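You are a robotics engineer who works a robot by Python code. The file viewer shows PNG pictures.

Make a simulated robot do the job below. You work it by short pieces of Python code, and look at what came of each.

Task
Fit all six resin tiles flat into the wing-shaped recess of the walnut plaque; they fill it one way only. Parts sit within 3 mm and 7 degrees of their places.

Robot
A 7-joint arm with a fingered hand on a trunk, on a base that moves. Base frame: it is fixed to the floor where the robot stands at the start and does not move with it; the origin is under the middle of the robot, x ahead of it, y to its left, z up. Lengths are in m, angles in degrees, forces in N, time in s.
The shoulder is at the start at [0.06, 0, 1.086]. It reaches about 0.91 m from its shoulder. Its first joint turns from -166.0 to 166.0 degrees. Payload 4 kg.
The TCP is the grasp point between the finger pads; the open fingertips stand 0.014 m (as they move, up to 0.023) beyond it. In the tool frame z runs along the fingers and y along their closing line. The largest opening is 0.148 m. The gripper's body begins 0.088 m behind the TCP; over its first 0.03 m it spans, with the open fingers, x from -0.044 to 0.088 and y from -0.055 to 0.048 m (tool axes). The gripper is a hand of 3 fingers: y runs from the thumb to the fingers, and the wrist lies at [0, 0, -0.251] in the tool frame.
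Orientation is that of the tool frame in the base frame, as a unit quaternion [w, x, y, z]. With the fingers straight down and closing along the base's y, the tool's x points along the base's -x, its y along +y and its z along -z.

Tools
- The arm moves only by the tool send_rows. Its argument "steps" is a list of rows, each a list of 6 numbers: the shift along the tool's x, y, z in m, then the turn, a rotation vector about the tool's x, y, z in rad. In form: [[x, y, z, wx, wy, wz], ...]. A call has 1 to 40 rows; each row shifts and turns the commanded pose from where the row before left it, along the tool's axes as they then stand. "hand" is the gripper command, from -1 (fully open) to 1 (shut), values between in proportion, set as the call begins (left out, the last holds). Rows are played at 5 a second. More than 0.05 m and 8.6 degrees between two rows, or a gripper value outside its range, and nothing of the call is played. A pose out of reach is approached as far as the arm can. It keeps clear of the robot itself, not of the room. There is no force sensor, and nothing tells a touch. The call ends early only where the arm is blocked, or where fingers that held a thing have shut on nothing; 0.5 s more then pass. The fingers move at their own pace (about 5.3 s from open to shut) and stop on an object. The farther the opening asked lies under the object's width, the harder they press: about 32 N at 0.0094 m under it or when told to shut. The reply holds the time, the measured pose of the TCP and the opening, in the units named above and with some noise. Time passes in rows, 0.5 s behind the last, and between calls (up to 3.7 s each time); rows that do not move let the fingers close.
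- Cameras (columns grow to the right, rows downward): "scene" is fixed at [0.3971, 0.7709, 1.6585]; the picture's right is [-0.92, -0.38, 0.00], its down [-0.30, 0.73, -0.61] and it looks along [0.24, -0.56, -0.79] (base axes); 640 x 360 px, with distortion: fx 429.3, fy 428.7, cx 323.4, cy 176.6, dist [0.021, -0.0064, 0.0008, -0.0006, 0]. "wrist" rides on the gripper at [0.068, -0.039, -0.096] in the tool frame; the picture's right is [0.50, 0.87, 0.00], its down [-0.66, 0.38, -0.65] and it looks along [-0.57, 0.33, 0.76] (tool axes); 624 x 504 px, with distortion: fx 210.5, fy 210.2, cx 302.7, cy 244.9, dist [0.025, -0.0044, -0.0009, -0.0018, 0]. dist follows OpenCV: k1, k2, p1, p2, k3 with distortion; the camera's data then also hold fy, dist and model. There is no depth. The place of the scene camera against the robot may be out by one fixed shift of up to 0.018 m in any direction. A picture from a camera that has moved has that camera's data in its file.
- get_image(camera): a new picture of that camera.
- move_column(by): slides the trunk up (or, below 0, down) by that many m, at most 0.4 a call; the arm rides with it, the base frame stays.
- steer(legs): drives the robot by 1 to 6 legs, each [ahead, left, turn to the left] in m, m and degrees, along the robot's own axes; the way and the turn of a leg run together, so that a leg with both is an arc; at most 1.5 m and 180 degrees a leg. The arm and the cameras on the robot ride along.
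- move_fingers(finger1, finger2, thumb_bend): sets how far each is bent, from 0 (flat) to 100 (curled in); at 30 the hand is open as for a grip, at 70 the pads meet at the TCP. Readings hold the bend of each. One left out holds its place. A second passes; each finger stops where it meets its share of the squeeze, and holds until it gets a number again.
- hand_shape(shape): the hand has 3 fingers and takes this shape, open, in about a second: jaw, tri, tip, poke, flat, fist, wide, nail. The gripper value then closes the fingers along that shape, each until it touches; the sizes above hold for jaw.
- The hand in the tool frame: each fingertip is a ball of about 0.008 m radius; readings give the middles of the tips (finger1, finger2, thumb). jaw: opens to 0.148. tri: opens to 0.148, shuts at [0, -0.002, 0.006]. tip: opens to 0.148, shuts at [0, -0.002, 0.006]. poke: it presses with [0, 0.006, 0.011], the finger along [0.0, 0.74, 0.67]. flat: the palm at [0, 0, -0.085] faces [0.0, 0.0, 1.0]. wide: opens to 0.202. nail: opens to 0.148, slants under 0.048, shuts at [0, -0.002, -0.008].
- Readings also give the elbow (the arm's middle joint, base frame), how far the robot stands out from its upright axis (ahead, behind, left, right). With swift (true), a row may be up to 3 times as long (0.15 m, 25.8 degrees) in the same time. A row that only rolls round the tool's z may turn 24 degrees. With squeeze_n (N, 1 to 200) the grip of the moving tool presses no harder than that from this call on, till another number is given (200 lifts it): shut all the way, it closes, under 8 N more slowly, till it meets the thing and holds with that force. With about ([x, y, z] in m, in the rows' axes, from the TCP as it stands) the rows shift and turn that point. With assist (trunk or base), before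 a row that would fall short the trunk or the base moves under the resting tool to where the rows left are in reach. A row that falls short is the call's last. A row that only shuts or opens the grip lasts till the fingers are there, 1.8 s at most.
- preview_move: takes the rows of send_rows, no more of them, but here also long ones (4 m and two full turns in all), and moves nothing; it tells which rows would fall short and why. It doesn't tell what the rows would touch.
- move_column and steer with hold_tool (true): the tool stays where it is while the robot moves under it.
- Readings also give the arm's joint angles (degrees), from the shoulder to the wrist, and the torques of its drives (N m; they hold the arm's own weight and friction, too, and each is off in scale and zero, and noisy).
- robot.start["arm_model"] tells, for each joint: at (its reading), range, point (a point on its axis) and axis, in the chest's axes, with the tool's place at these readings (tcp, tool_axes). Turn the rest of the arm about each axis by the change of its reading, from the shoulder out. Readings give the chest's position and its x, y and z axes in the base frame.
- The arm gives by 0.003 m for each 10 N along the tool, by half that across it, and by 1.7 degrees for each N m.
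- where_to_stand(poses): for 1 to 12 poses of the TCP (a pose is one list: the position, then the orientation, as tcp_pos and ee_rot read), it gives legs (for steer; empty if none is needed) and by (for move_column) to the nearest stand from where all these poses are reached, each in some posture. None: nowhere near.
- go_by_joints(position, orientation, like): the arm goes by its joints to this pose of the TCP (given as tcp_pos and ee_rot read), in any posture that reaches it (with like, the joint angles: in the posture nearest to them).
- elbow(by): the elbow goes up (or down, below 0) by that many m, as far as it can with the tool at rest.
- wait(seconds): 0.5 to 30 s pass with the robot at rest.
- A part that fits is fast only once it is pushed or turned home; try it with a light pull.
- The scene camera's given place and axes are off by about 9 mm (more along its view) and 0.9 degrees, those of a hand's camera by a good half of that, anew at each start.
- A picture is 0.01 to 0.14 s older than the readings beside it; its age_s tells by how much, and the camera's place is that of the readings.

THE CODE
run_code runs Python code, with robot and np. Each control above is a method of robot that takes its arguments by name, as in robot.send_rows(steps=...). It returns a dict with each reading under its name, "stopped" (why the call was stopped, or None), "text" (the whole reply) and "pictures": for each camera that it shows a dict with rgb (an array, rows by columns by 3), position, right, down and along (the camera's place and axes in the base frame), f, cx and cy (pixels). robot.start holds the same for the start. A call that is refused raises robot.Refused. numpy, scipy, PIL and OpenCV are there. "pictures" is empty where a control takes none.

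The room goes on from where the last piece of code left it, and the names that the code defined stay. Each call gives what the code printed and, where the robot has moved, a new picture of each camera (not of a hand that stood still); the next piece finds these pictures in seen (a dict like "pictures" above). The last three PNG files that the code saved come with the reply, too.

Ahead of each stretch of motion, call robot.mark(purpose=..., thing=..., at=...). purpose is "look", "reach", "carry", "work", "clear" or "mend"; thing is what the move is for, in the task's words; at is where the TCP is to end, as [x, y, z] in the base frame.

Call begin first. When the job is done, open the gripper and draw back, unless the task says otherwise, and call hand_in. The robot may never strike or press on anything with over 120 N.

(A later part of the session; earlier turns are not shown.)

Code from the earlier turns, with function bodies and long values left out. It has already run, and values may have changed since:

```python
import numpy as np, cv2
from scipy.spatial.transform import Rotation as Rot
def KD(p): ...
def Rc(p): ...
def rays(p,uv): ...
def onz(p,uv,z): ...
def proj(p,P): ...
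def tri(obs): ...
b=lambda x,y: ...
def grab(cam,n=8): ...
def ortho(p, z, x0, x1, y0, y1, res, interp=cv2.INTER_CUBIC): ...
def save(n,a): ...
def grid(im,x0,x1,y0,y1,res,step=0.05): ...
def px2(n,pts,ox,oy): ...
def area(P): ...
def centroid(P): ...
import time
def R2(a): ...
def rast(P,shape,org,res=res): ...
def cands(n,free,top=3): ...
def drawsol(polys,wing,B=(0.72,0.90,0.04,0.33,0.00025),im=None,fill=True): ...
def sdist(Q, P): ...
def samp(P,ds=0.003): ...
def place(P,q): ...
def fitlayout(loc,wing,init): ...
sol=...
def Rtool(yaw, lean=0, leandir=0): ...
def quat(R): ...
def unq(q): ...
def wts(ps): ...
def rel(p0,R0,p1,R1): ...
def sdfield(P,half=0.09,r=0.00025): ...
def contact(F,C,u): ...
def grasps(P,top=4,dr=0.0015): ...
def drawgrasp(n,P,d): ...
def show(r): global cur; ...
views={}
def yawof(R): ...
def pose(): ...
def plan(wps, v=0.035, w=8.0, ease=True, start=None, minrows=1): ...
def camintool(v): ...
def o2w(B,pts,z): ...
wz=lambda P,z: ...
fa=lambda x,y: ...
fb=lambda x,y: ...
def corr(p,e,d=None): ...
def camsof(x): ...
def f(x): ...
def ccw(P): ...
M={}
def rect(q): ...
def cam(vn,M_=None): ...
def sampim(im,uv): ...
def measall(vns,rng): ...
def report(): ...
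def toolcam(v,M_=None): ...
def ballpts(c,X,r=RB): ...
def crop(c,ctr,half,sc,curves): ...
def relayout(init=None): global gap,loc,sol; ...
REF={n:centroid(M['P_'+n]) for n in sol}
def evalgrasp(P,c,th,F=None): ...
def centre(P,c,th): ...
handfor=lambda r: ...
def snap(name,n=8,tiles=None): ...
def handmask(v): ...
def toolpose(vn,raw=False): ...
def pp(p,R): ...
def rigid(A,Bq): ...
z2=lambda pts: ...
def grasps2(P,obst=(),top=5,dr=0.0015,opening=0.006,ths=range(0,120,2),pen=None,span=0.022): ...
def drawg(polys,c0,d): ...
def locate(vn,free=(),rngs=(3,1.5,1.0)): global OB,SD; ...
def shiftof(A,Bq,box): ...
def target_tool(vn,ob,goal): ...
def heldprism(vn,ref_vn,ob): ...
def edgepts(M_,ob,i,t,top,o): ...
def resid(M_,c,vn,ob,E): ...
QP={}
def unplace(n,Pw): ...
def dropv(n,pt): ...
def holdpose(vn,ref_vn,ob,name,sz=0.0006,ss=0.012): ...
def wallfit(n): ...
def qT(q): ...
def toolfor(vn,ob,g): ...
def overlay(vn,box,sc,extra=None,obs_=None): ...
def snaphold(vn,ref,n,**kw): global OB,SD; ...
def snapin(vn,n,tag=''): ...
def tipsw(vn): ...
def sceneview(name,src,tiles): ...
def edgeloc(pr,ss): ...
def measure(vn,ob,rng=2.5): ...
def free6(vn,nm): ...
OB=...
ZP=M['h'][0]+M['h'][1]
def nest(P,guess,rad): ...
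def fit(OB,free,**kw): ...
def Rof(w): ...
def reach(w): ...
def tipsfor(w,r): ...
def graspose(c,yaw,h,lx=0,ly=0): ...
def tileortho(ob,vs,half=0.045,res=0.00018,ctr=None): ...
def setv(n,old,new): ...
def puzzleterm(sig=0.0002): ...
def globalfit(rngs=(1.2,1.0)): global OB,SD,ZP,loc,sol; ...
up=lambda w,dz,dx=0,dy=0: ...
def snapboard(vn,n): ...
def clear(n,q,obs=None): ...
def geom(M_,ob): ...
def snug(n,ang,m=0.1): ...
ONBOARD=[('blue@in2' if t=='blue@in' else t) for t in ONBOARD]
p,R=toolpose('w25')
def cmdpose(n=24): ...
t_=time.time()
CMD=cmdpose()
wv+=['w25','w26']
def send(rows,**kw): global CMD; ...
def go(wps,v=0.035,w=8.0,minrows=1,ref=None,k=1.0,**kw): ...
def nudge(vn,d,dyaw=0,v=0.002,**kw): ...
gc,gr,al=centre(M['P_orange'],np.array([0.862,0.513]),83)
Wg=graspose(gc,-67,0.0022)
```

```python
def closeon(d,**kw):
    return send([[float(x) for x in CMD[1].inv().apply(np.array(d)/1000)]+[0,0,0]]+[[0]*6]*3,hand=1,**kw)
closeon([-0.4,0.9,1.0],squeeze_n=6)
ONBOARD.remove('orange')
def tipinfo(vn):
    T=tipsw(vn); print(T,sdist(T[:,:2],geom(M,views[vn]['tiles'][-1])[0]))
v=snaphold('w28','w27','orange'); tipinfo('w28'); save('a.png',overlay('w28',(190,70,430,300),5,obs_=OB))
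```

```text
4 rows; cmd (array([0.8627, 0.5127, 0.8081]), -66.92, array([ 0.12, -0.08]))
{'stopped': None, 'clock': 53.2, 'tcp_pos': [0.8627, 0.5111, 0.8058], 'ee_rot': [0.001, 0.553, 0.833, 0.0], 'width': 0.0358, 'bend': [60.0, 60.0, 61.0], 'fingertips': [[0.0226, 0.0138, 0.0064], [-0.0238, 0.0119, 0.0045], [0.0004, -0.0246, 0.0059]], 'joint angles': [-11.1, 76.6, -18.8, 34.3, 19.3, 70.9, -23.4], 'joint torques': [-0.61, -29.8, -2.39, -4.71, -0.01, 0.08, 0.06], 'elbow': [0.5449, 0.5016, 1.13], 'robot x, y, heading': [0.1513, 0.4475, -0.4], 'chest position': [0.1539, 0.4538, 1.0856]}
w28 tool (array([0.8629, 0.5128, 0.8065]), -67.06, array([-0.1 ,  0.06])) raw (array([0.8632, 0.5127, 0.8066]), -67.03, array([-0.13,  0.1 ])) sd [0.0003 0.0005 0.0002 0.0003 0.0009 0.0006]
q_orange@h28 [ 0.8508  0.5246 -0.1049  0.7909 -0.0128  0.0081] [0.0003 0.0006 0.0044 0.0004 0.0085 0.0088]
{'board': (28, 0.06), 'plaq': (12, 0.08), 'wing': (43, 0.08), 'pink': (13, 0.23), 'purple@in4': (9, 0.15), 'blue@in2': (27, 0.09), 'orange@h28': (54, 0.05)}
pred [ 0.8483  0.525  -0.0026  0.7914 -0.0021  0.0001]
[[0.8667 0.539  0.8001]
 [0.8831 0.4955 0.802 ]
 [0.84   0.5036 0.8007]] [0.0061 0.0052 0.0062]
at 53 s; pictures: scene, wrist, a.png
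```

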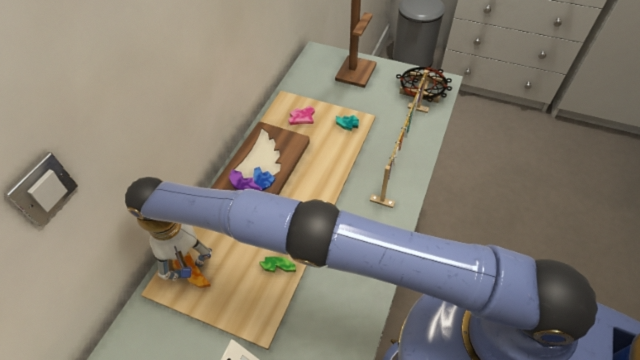

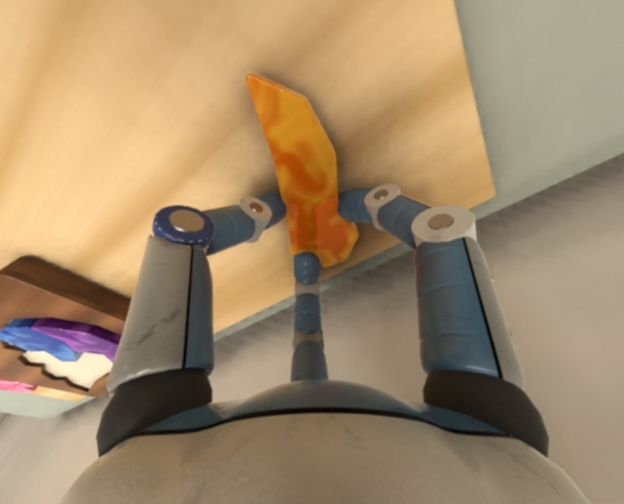

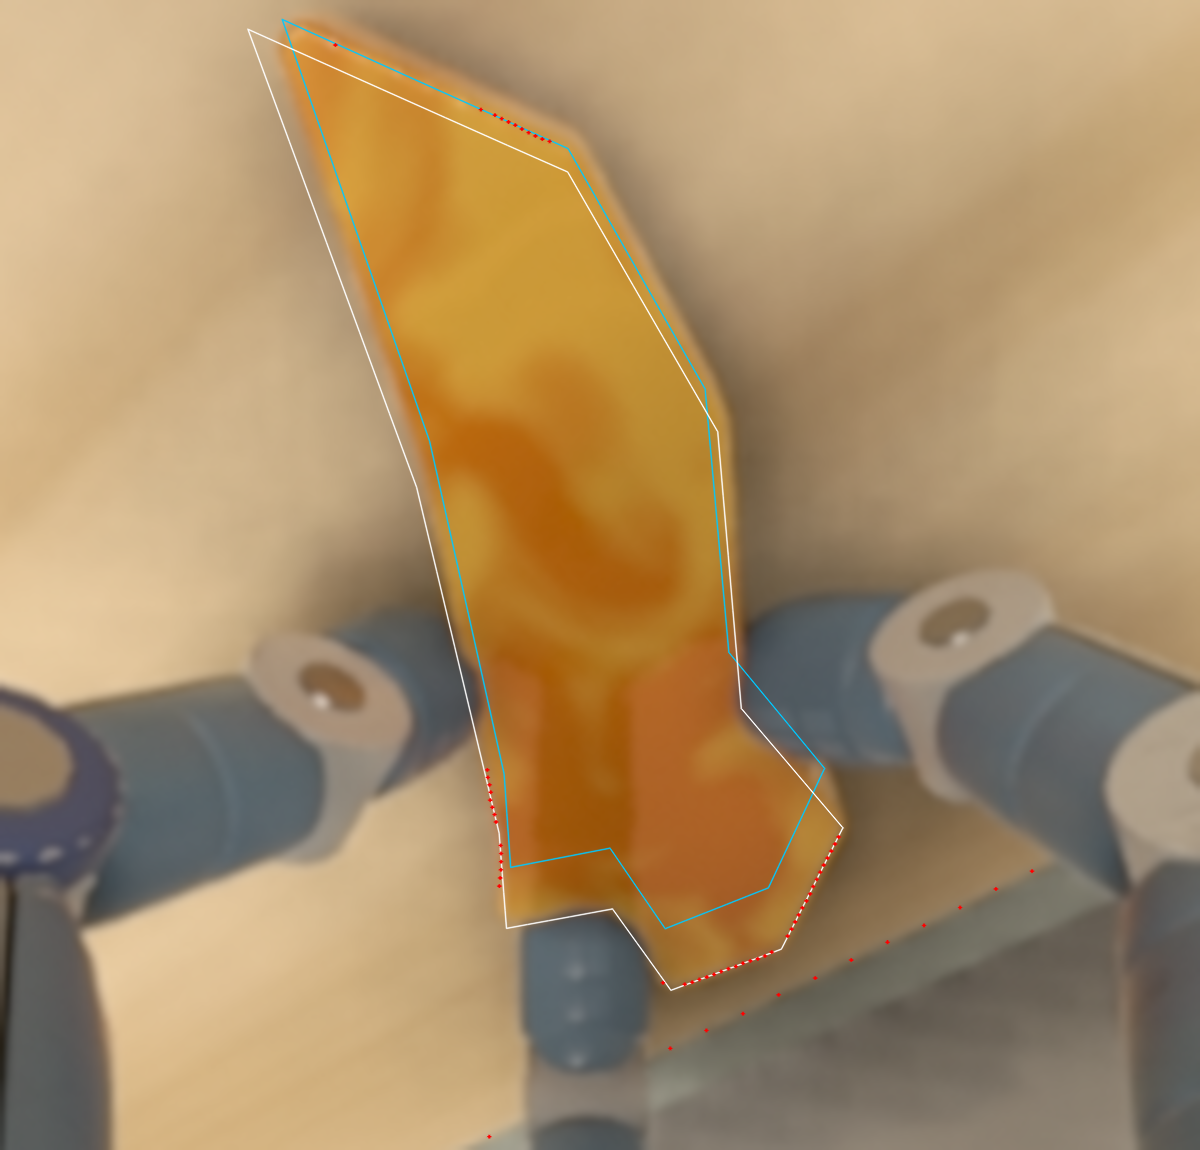

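```python
M['q_orange@h28'][:]=[0.8502,0.5256,-0.145,0.7905,0,0]
def loosen(nm,sig): 
    _,deps,pred=QP['q_'+nm]; QP['q_'+nm]=(lambda:(M['q_'+nm]-pred())/sig,deps,pred)
loosen('orange@h28',np.array([.005,.005,.3,.001,.012,.012]))
locate('w28',['q_orange@h28'],(3,2,1.5,1)); tipinfo('w28')
Wp=toolfor('w28','orange@h28',np.r_[sol['orange'],0.808]); print(Wp)
robot.mark(purpose='carry',thing='orange resin tile',at=Wp[:3])
nudge('w28',[-1,0,14],v=0.008)
v=snaphold('w29','w28','orange'); tipinfo('w29'); save('a.png',overlay('w29',(190,60,430,300),5,obs_=OB))
```

```text
w28 tool (array([0.8629, 0.5128, 0.8065]), -67.06, array([-0.1 ,  0.06])) raw (array([0.8632, 0.5127, 0.8066]), -67.03, array([-0.13,  0.1 ])) sd [0.0003 0.0005 0.0002 0.0003 0.0009 0.0006]
q_orange@h28 [ 0.8504  0.5254 -0.123   0.7911 -0.0023 -0.0005] [0.0002 0.0006 0.0012 0.0002 0.0026 0.0047]
{'board': (28, 0.06), 'plaq': (12, 0.08), 'wing': (43, 0.07), 'pink': (13, 0.23), 'purple@in4': (9, 0.15), 'blue@in2': (27, 0.09), 'orange@h28': (209, 0.07)}
[[0.8667 0.539  0.8001]
 [0.8831 0.4955 0.802 ]
 [0.84   0.5036 0.8007]] [0.0055 0.0062 0.0067]
[0.8786001898950737, 0.16138720876242912, 0.8234105684003453, 58.439311112696714, 0.09718703361983455, -0.010882819773865354]
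4 rows; cmd (array([0.8617, 0.5127, 0.8221]), -66.92, array([ 0.12, -0.08]))
{'stopped': None, 'clock': 54.4, 'tcp_pos': [0.8604, 0.5118, 0.8207], 'ee_rot': [0.001, 0.553, 0.833, 0.0], 'width': 0.0366, 'bend': [59.0, 60.0, 61.0], 'fingertips': [[0.0243, 0.0133, 0.0061], [-0.0235, 0.0129, 0.0044], [-0.0007, -0.0231, 0.0049]], 'joint angles': [-11.4, 74.4, -18.8, 36.0, 19.0, 71.3, -23.6], 'joint torques': [-0.81, -30.56, -2.29, -4.35, -0.03, -0.05, 0.0], 'elbow': [0.5461, 0.5029, 1.1413], 'robot x, y, heading': [0.1513, 0.4475, -0.4], 'chest position': [0.1538, 0.4538, 1.0856]}
w29 tool (array([0.8617, 0.5112, 0.8214]), -67.09, array([-0.08, -0.11])) raw (array([0.8615, 0.5108, 0.8214]), -67.08, array([-0.21, -0.08])) sd [0.0002 0.0001 0.0001 0.0002 0.0007 0.0004]
q_orange@h29 [ 0.8493  0.524  -0.0967  0.8058 -0.0115 -0.0166] [0.0003 0.0002 0.0016 0.0001 0.0038 0.0088]
{'board': (49, 0.1), 'plaq': (16, 0.11), 'wing': (44, 0.05), 'green': (3, 0.09), 'pink': (17, 0.18), 'blue@in2': (35, 0.07), 'orange@h29': (138, 0.13)}
pred [ 0.8493  0.5238 -0.1235  0.806   0.0007 -0.0003]
[[0.8645 0.5387 0.8153]
 [0.8827 0.4945 0.8171]
 [0.8407 0.5015 0.8165]] [0.0064 0.0062 0.0065]
at 54 s; pictures: scene, wrist, a.png
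```

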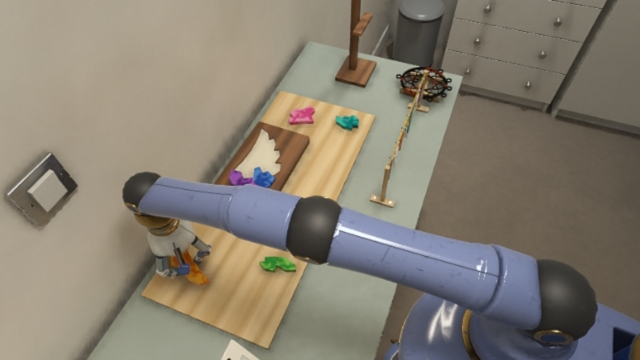

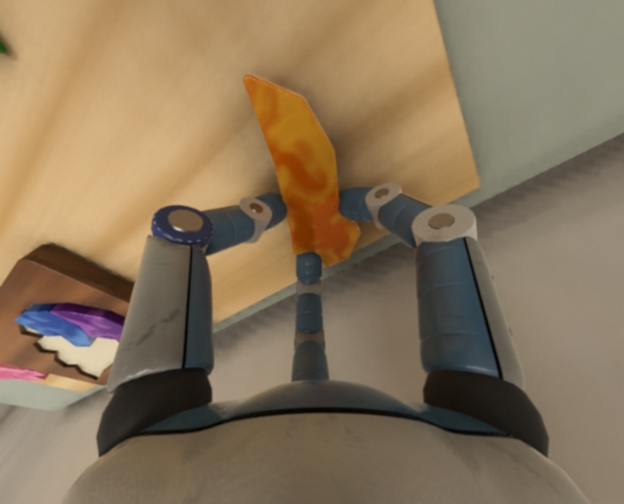

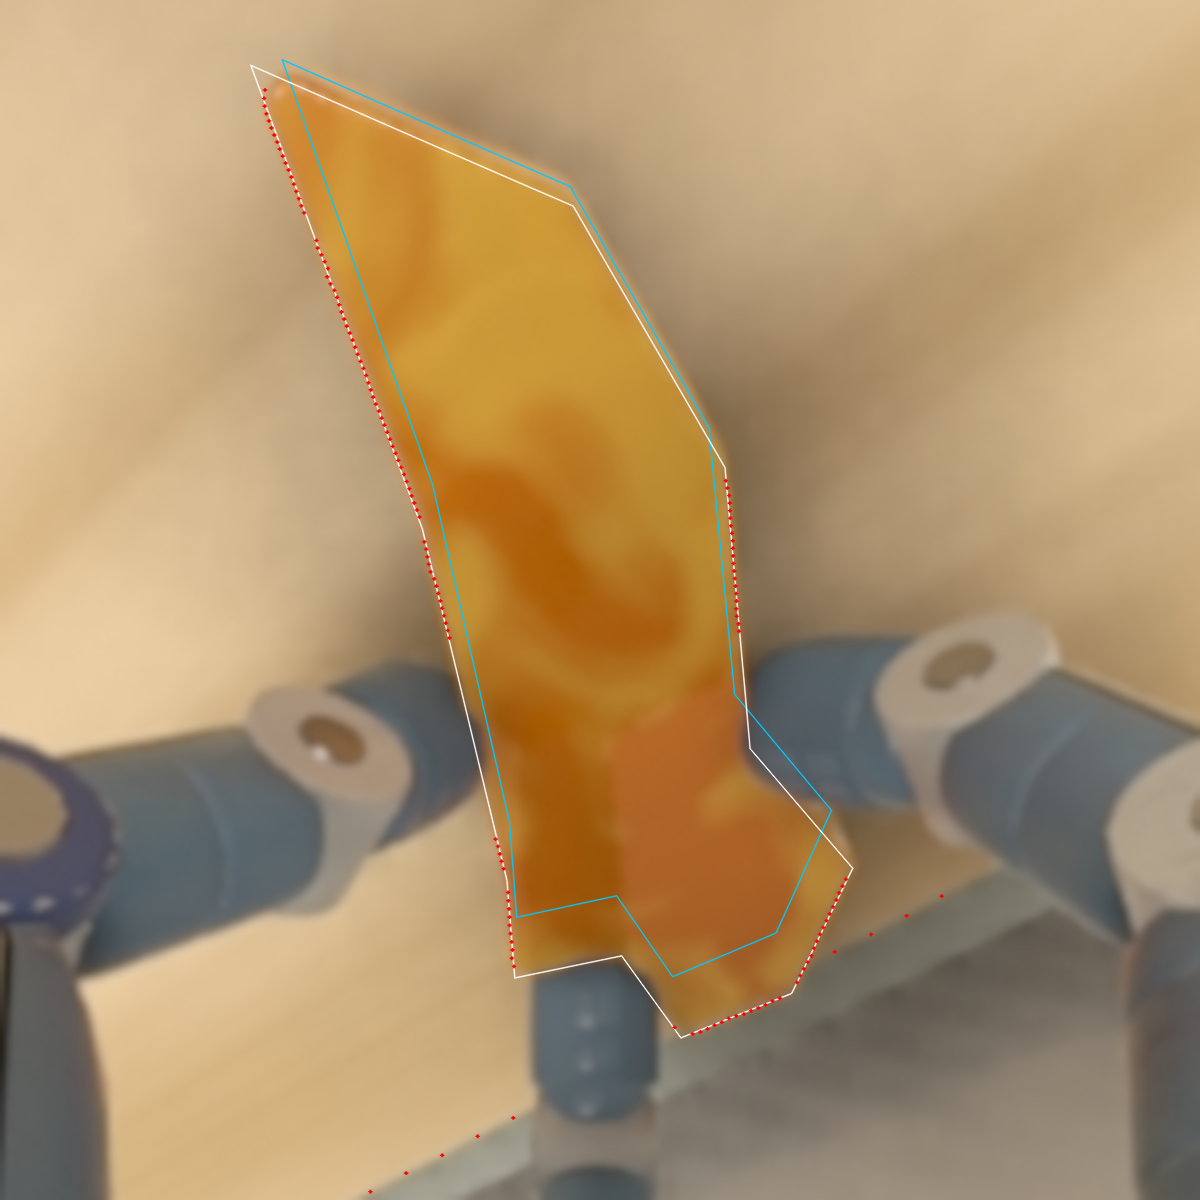

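```python
go([[0.848,0.505,0.85,-58],[0.835,0.445,0.858,57]],v=0.025)
r=robot.steer(legs=[[0.006,-0.272,0]]); show(r); print(r['chest axes'])
v=snaphold('w30','w29','orange',ss=0.02); tipinfo('w30'); save('a.png',overlay('w30',(150,40,470,340),4,obs_=OB))
CMD=cmdpose()
```

```text
18 rows; cmd (array([0.835, 0.445, 0.858]), 57.0, array([0., 0.]))
{'stopped': None, 'clock': 58.6, 'tcp_pos': [0.8363, 0.4442, 0.8574], 'ee_rot': [0.002, -0.476, 0.879, 0.001], 'width': 0.0359, 'bend': [59.0, 60.0, 61.0], 'fingertips': [[0.0235, 0.0143, 0.0063], [-0.0232, 0.0143, 0.0045], [-0.0007, -0.0231, 0.0049]], 'joint angles': [1.7, 61.9, 3.3, 53.3, -2.9, 64.9, -146.3], 'joint torques': [-1.0, -29.29, -0.36, -5.04, -0.04, 0.03, 0.08], 'elbow': [0.5266, 0.443, 1.2152], 'robot x, y, heading': [0.1513, 0.4475, -0.4], 'chest position': [0.1546, 0.452, 1.0857]}
{'stopped': None, 'clock': 60.9, 'tcp_pos': [0.8379, 0.1594, 0.8563], 'ee_rot': [0.001, -0.473, 0.881, 0.001], 'width': 0.0359, 'bend': [59.0, 60.0, 61.0], 'fingertips': [[0.0235, 0.0143, 0.0063], [-0.0232, 0.0143, 0.0045], [-0.0007, -0.0231, 0.0049]], 'joint angles': [1.7, 61.9, 3.2, 53.3, -2.9, 64.9, -146.2], 'joint torques': [-0.66, -28.82, 0.14, -4.83, -0.04, 0.01, 0.01], 'elbow': [0.5276, 0.1616, 1.2145], 'robot x, y, heading': [0.1572, 0.1719, -1.1], 'chest position': [0.1554, 0.1724, 1.0858]}
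[[0.9999, -0.0157, -0.0002], [0.0157, 0.9999, 0.0001], [0.0002, -0.0001, 1.0]]
w30 tool (array([0.8388, 0.159 , 0.8577]), 56.4, array([ 0.26, -0.03])) raw (array([0.8386, 0.1597, 0.8587]), 56.39, array([ 0.22, -0.03])) sd [0.0001 0.     0.     0.0002 0.0003 0.0002]
q_orange@h30 [0.8353 0.1415 2.0664 0.8417 0.0436 0.0261] [0.0001 0.0001 0.0012 0.0001 0.0063 0.0041]
{'board': (42, 0.07), 'plaq': (130, 0.1), 'wing': (138, 0.08), 'green': (37, 0.06), 'purple@in4': (59, 0.1), 'blue@in2': (20, 0.1), 'orange@h30': (177, 0.17)}
pred [0.835  0.1417 2.0587 0.8421 0.0205 0.0016]
[[0.8139 0.1473 0.8514]
 [0.8398 0.1862 0.8533]
 [0.8585 0.1468 0.8528]] [0.006  0.0063 0.0061]
cmd (array([0.8371, 0.159 , 0.8576]), 56.37, array([ 0.18, -0.03])) rms 0.00018
at 61 s; pictures: scene, wrist, a.png
```

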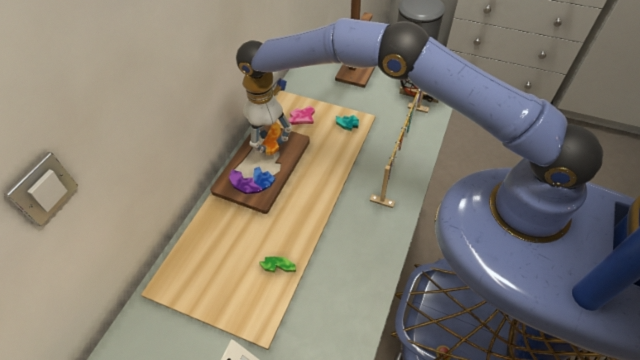

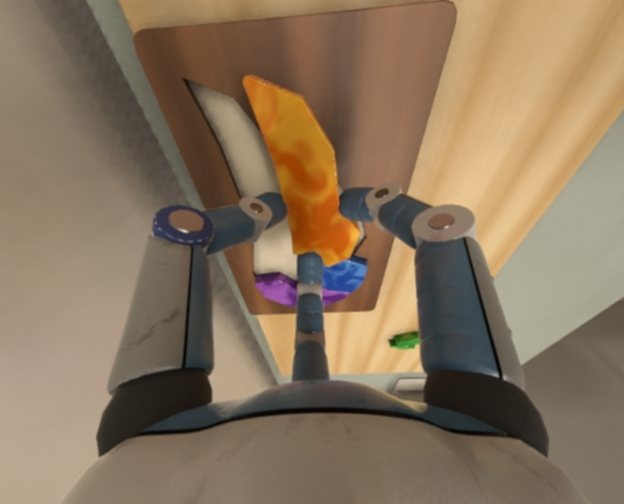

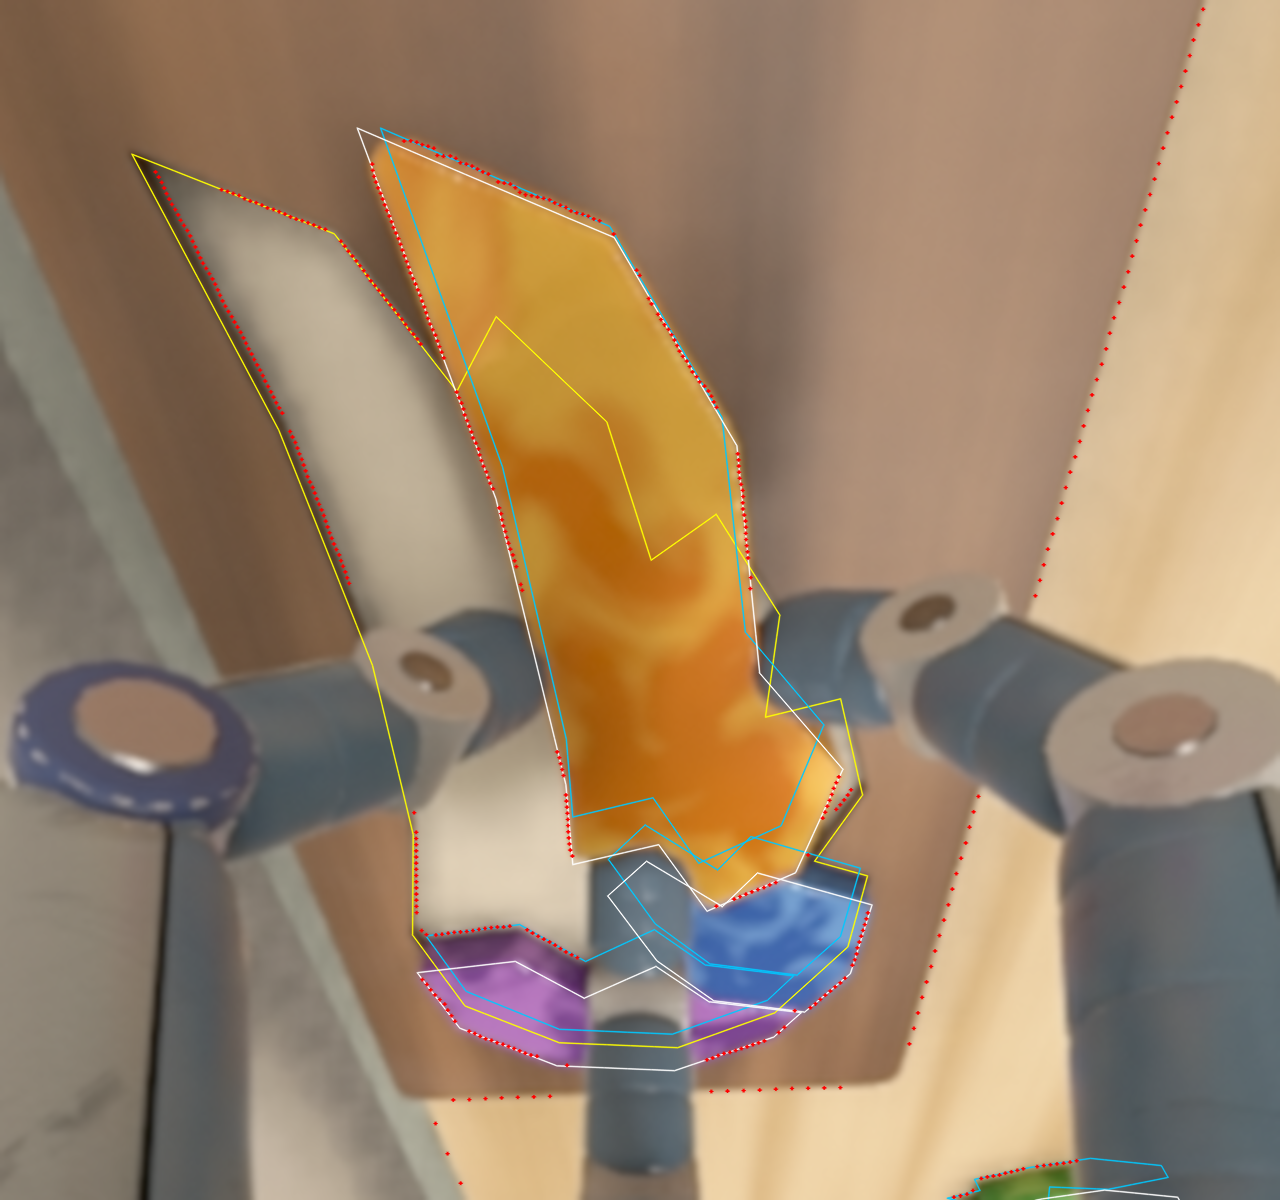

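```python
views['w27']['tiles']=[('orange' if t.startswith('orange') else t) for t in views['w27']['tiles']]; M['q_orange@b27'][:]=np.r_[REF['orange'],0]
wv+=['w27','w28','w29','w30']; globalfit()
for k in('orange@h28','orange@h29','orange@h30','blue@in2','purple@in4'): print(k,M['q_'+k])
for d in([0,0],[-0.5,1.5],[-1,2.5],[-1.5,4]): print(d,clear('orange',sol['orange']+np.r_[d,0]/1000))
gS=snug('orange',-70); print('snug',gS)
def toolfor2(vn,ob,g,lx,ly):
    # tool pose with a given lean that brings the tile to x,y,turn,z of g
    p,R=toolpose(vn); a_,Ra=qT(M['q_'+ob]); off=R.inv().apply(a_-p); rel_=R.inv()*Ra; y=yawof(R)+np.degrees(g[2]-M['q_'+ob][2])
    R1=Rof([0,0,0,y,lx,ly]); nz=(R1*rel_).apply([0,0,1]); print('tile slopes',-nz[:2]/nz[2])
    return [float(x) for x in np.r_[np.r_[g[:2],g[3]]-R1.apply(off),y,lx,ly]]
gO=sol['orange']+np.array([-1,2.5,0])/1000
Wp=toolfor2('w30','orange@h30',np.r_[gO,ZP+0.005],-0.6,-1.0); print(Wp,reach(Wp))
go([up(Wp,0.012,-0.004),Wp],v=0.012,ref='w30',k=0.5)
v=snaphold('w31','w30','orange'); tipinfo('w31'); save('a.png',overlay('w31',(170,50,450,310),5,obs_=OB)); print(gO,clear('orange',M['q_orange@h31']))
```

```text
[ 0.7898  0.0202  0.0046  0.0128 -0.0001  0.0005] [-0.003   0.0062 -0.0016  0.0061 -0.0057 -0.0004] gaps [0.7452 1.0492] {'purple': array([ 0.8515,  0.278 , -0.1455]), 'pink': array([ 0.8711,  0.2245, -2.1949]), 'orange': array([0.8754, 0.1441, 2.0696]), 'blue': array([ 0.8156,  0.2463, -2.1076]), 'green': array([0.839 , 0.1495, 1.9327]), 'teal': array([ 0.8206,  0.2015, -0.718 ])}
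orange@h28 [ 0.8503  0.5253 -0.1206  0.791   0.0008  0.0009]
orange@h29 [ 0.8493  0.524  -0.0932  0.8056 -0.0087 -0.0212]
orange@h30 [0.8351 0.1416 2.0698 0.8416 0.0328 0.0268]
blue@in2 [ 0.8152  0.2473 -2.1308]
purple@in4 [ 0.8524  0.2782 -0.1535]
[0, 0] {'rim': 0.58, 'purple@in4': 53.58, 'blue@in2': 31.34}
[-0.5, 1.5] {'rim': 0.74, 'purple@in4': 52.14, 'blue@in2': 29.78}
[-1, 2.5] {'rim': 1.02, 'purple@in4': 51.2, 'blue@in2': 28.67}
[-1.5, 4] {'rim': 1.18, 'purple@in4': 49.78, 'blue@in2': 27.11}
snug [0.8758 0.1428 2.0802]
tile slopes [0.0495 0.012 ]
[0.8778673774691959, 0.16433524791958293, 0.8310801352492347, 56.37430538327235, -0.6, -1.0] 0.6581
6 rows; cmd (array([0.877 , 0.1642, 0.8309]), 56.37, array([-0.63, -0.99]))
{'stopped': None, 'clock': 62.6, 'tcp_pos': [0.8761, 0.165, 0.8316], 'ee_rot': [0.004, -0.472, 0.881, -0.007], 'width': 0.0359, 'bend': [59.0, 60.0, 61.0], 'fingertips': [[0.0235, 0.0143, 0.0063], [-0.0232, 0.0143, 0.0045], [-0.0007, -0.0231, 0.0049]], 'joint angles': [0.3, 76.3, 3.1, 28.4, -3.7, 74.4, -145.9], 'joint torques': [-0.75, -30.19, -0.35, -4.71, -0.07, -0.11, 0.05], 'elbow': [0.55, 0.1678, 1.1295], 'robot x, y, heading': [0.1571, 0.1724, -1.1], 'chest position': [0.1552, 0.1722, 1.085]}
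w31 tool (array([0.878 , 0.1641, 0.8328]), 56.42, array([-0.53, -0.97])) raw (array([0.8773, 0.1644, 0.833 ]), 56.49, array([-0.55, -0.9 ])) sd [0.0001 0.     0.0001 0.0002 0.0004 0.0003]
q_orange@h31 [0.8745 0.1461 2.0759 0.8165 0.0445 0.0252] [0.0001 0.0001 0.0013 0.0001 0.0054 0.0037]
{'board': (22, 0.07), 'plaq': (73, 0.04), 'wing': (119, 0.11), 'purple@in4': (57, 0.1), 'blue@in2': (58, 0.1), 'orange@h31': (189, 0.1)}
pred [0.8746 0.1464 2.0705 0.8167 0.049  0.0133]
[[0.8532 0.1524 0.8262]
 [0.879  0.1913 0.8281]
 [0.8977 0.1519 0.8283]] [0.0055 0.0069 0.0062]
[0.8744 0.1466 2.0696] {'rim': 0.84, 'purple@in4': 51.74, 'blue@in2': 29.12}
at 63 s; pictures: scene, wrist, a.png
```

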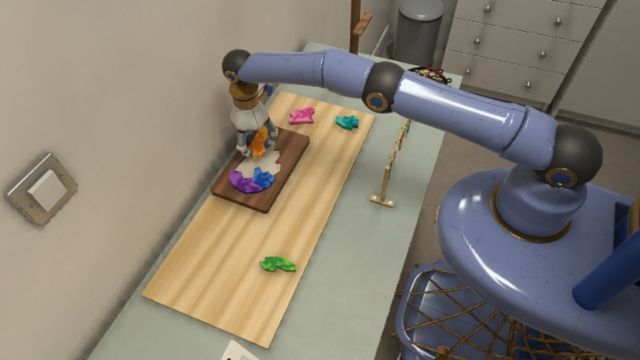

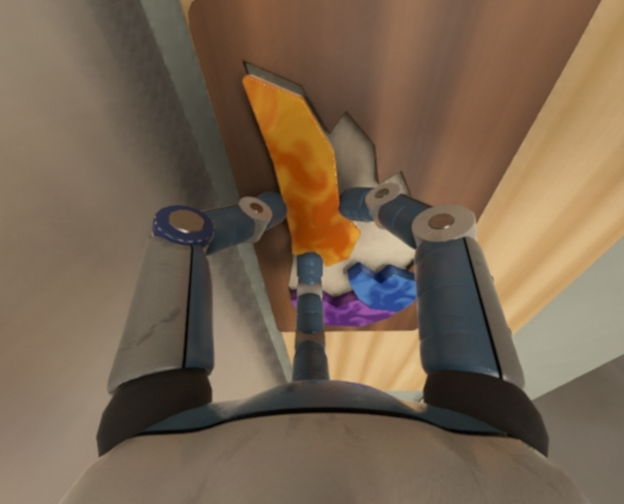

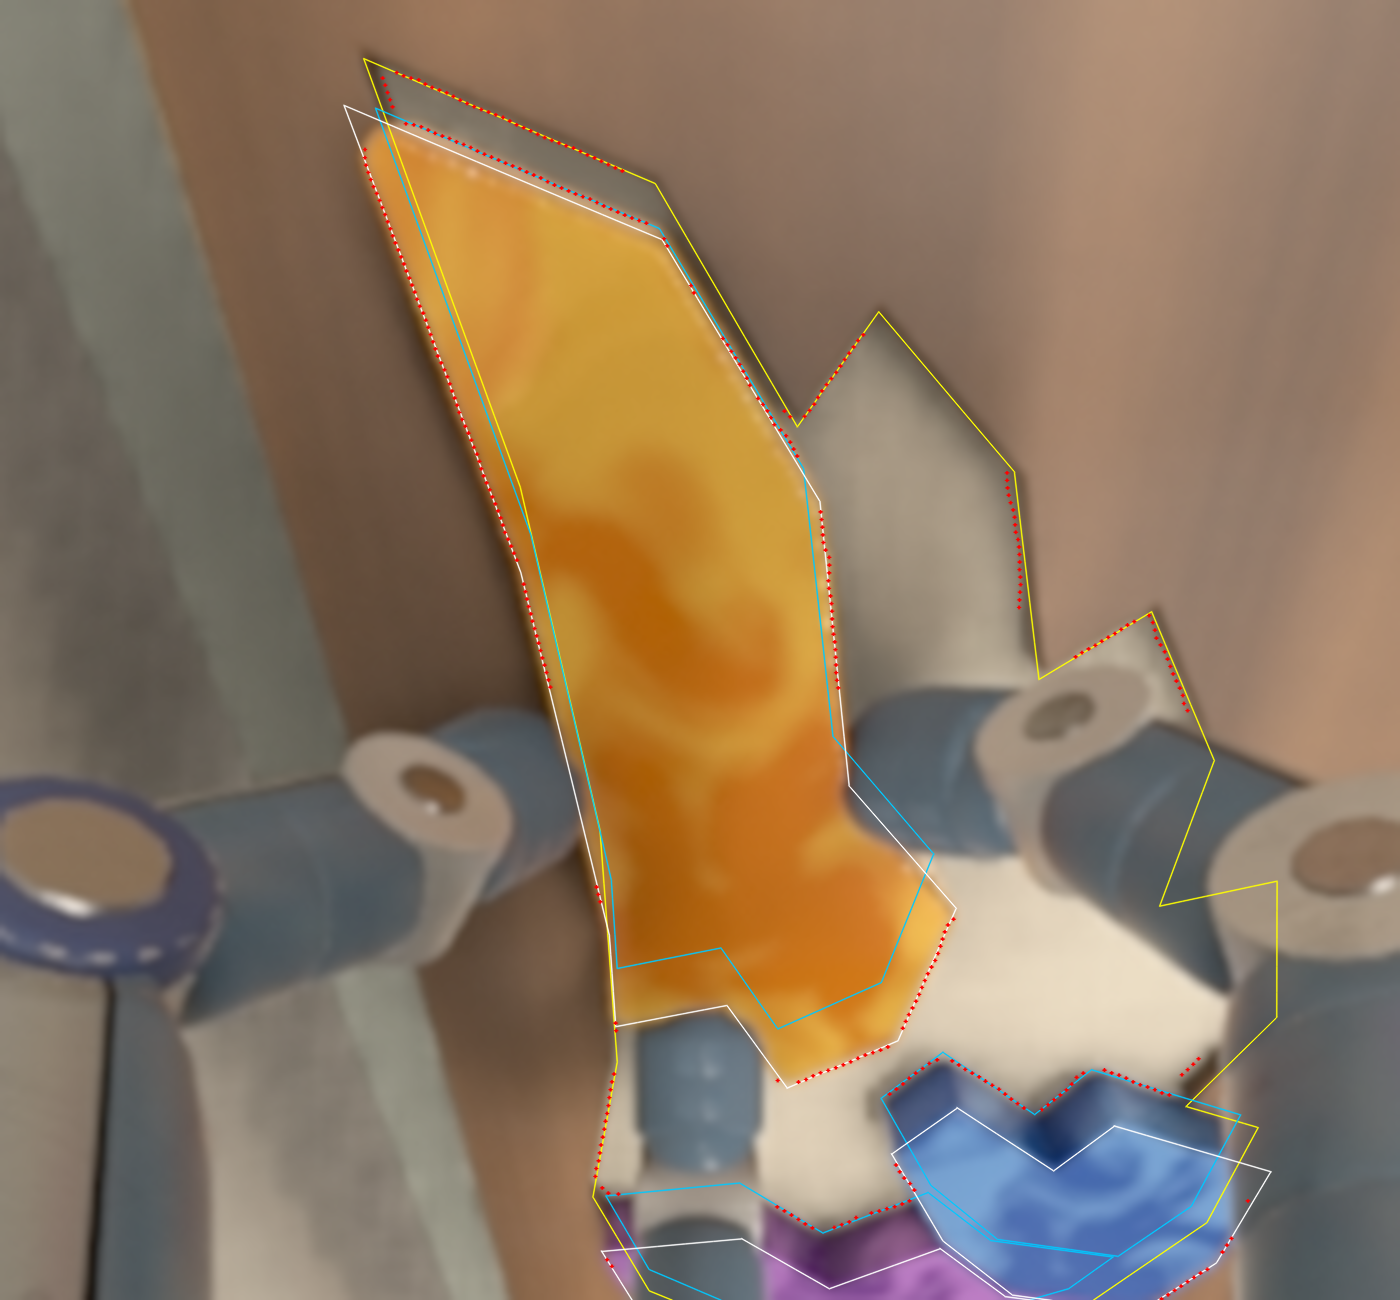

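```python
Wp=toolfor2('w31','orange@h31',np.r_[gO,0.8078],-1.4,-1.0); print(Wp,reach(Wp))
go([up(Wp,0.004),Wp],v=0.002,w=0.8,ref='w31',k=0.5)
v=snaphold('w32','w31','orange'); tipinfo('w32'); save('a.png',overlay('w32',(170,50,450,310),5,obs_=OB)); print(gO,clear('orange',M['q_orange@h32']))
```

```text
tile slopes [0.0452 0.0098]
[0.8780218919781321, 0.16481309209923894, 0.8237765753445951, 56.06252618158202, -1.4, -1.0] 0.6585
6 rows; cmd (array([0.8775, 0.1649, 0.8228]), 56.04, array([-1.45, -1.01]))
{'stopped': None, 'clock': 64.4, 'tcp_pos': [0.8774, 0.1656, 0.8231], 'ee_rot': [0.002, -0.471, 0.882, -0.014], 'width': 0.0364, 'bend': [60.0, 60.0, 61.0], 'fingertips': [[0.0229, 0.0134, 0.0057], [-0.0232, 0.0143, 0.0045], [-0.0007, -0.0231, 0.0049]], 'joint angles': [-0.2, 77.9, 2.7, 26.8, -4.1, 74.4, -145.1], 'joint torques': [-0.87, -30.85, -0.21, -4.91, -0.1, -0.01, 0.03], 'elbow': [0.5548, 0.1707, 1.1199], 'robot x, y, heading': [0.1571, 0.1724, -1.1], 'chest position': [0.1552, 0.1722, 1.0849]}
w32 tool (array([0.8793, 0.1652, 0.8236]), 56.12, array([-1.31, -1.  ])) raw (array([0.8798, 0.1645, 0.8232]), 56.08, array([-1.31, -0.94])) sd [0.0001 0.     0.0001 0.0002 0.0004 0.0003]
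q_orange@h32 [ 0.8754  0.1473  2.0498  0.8081  0.0268 -0.0042] [0.0001 0.0001 0.0011 0.0001 0.005  0.0033]
{'board': (16, 0.06), 'plaq': (70, 0.04), 'wing': (121, 0.14), 'purple@in4': (60, 0.09), 'blue@in2': (57, 0.12), 'orange@h32': (199, 0.09)}
pred [0.8757 0.147  2.0703 0.8076 0.0452 0.0115]
[[0.8555 0.1536 0.8177]
 [0.8805 0.1923 0.8185]
 [0.899  0.1528 0.8193]] [0.0049 0.0063 0.0064]
[0.8744 0.1466 2.0696] {'rim': 0.01, 'purple@in4': 50.11, 'blue@in2': 28.6}
at 64 s; pictures: scene, wrist, a.png
```

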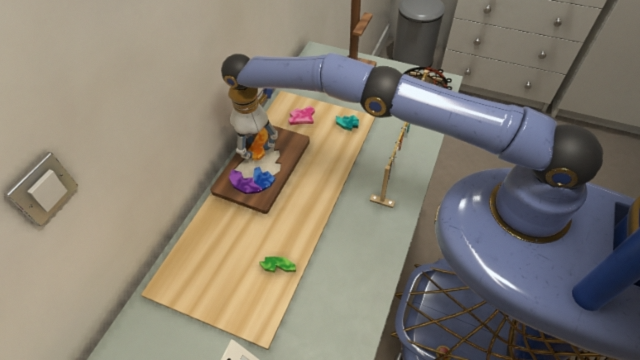

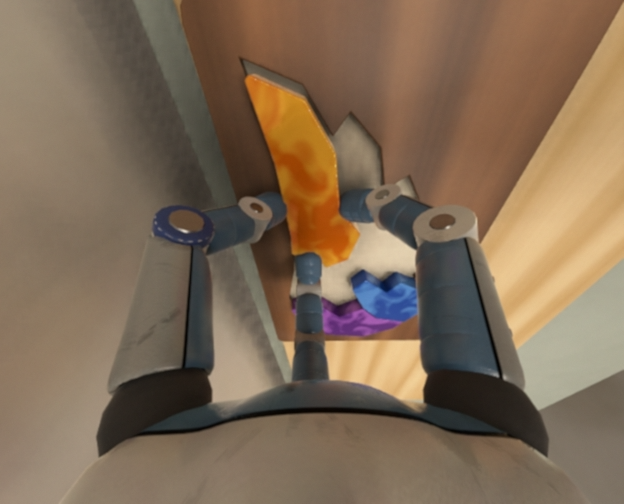

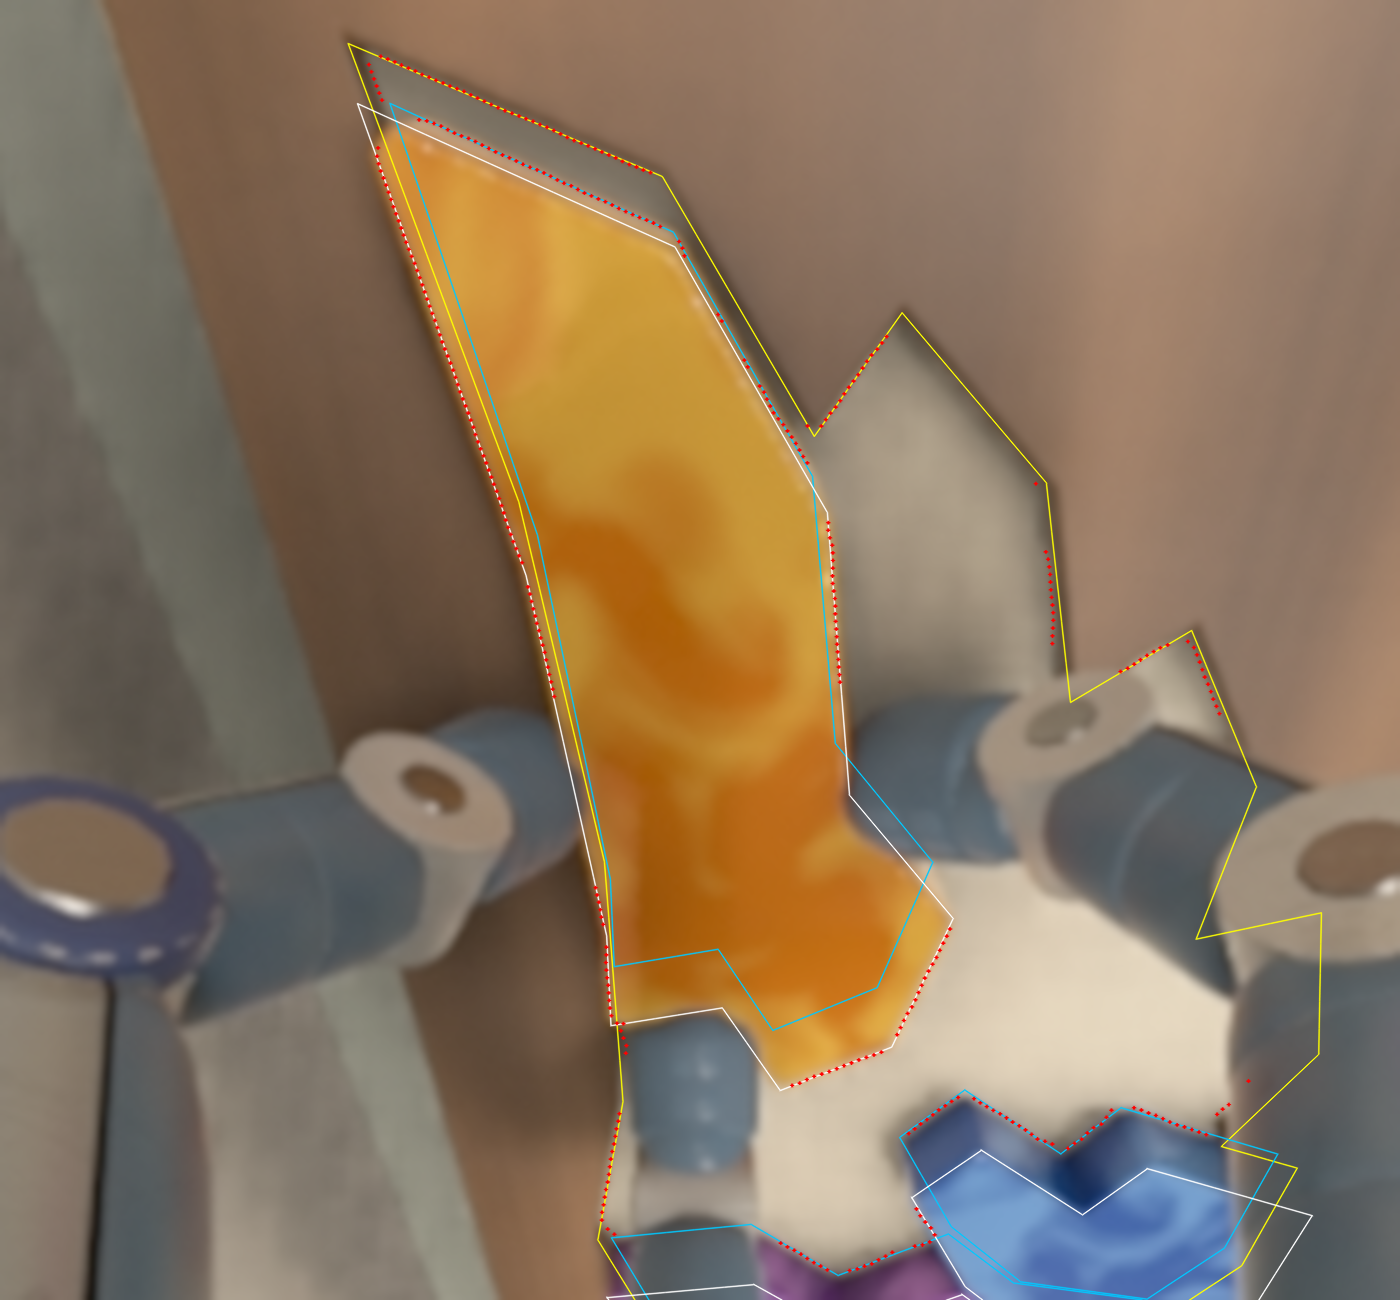

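```python
nudge('w32',[-0.5,-3.3,0.1],dyaw=1.1,v=0.0015)
v=snaphold('w33','w32','orange'); tipinfo('w33'); save('a.png',overlay('w33',(170,50,450,310),5,obs_=OB)); print(gS,clear('orange',M['q_orange@h33']))
```

```text
4 rows; cmd (array([0.877 , 0.1616, 0.8229]), 57.15, array([-1.45, -1.01]))
{'stopped': None, 'clock': 65.5, 'tcp_pos': [0.8769, 0.162, 0.8246], 'ee_rot': [0.001, -0.477, 0.879, -0.014], 'width': 0.0365, 'bend': [60.0, 60.0, 61.0], 'fingertips': [[0.0229, 0.0134, 0.0057], [-0.0232, 0.0143, 0.0045], [-0.0007, -0.0231, 0.0049]], 'joint angles': [0.1, 77.2, 2.8, 28.3, -4.2, 73.7, -146.1], 'joint torques': [-0.77, -30.1, -0.23, -5.01, -0.08, 0.03, 0.03], 'elbow': [0.5506, 0.1639, 1.1251], 'robot x, y, heading': [0.1571, 0.1724, -1.1], 'chest position': [0.1552, 0.1722, 1.0849]}
w33 tool (array([0.8778, 0.1608, 0.8244]), 56.58, array([-1.31, -1.17])) raw (array([0.8771, 0.1614, 0.8236]), 56.86, array([-1.32, -0.92])) sd [0.0001 0.0001 0.0002 0.0008 0.0004 0.0005]
q_orange@h33 [ 0.8739  0.1431  2.0546  0.809   0.0181 -0.0171] [0.0001 0.0001 0.0018 0.0004 0.0064 0.0074]
{'board': (16, 0.09), 'plaq': (20, 0.12), 'wing': (74, 0.11), 'purple@in4': (62, 0.11), 'blue@in2': (50, 0.25), 'orange@h33': (83, 0.09)}
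pred [ 0.874   0.1429  2.058   0.8089  0.0295 -0.0042]
[[0.8541 0.1489 0.8185]
 [0.8787 0.1879 0.8193]
 [0.8975 0.1486 0.8202]] [0.005  0.0062 0.0065]
[0.8758 0.1428 2.0802] {'rim': -1.7, 'purple@in4': 54.49, 'blue@in2': 31.49}
at 66 s; pictures: scene, wrist, a.png
```

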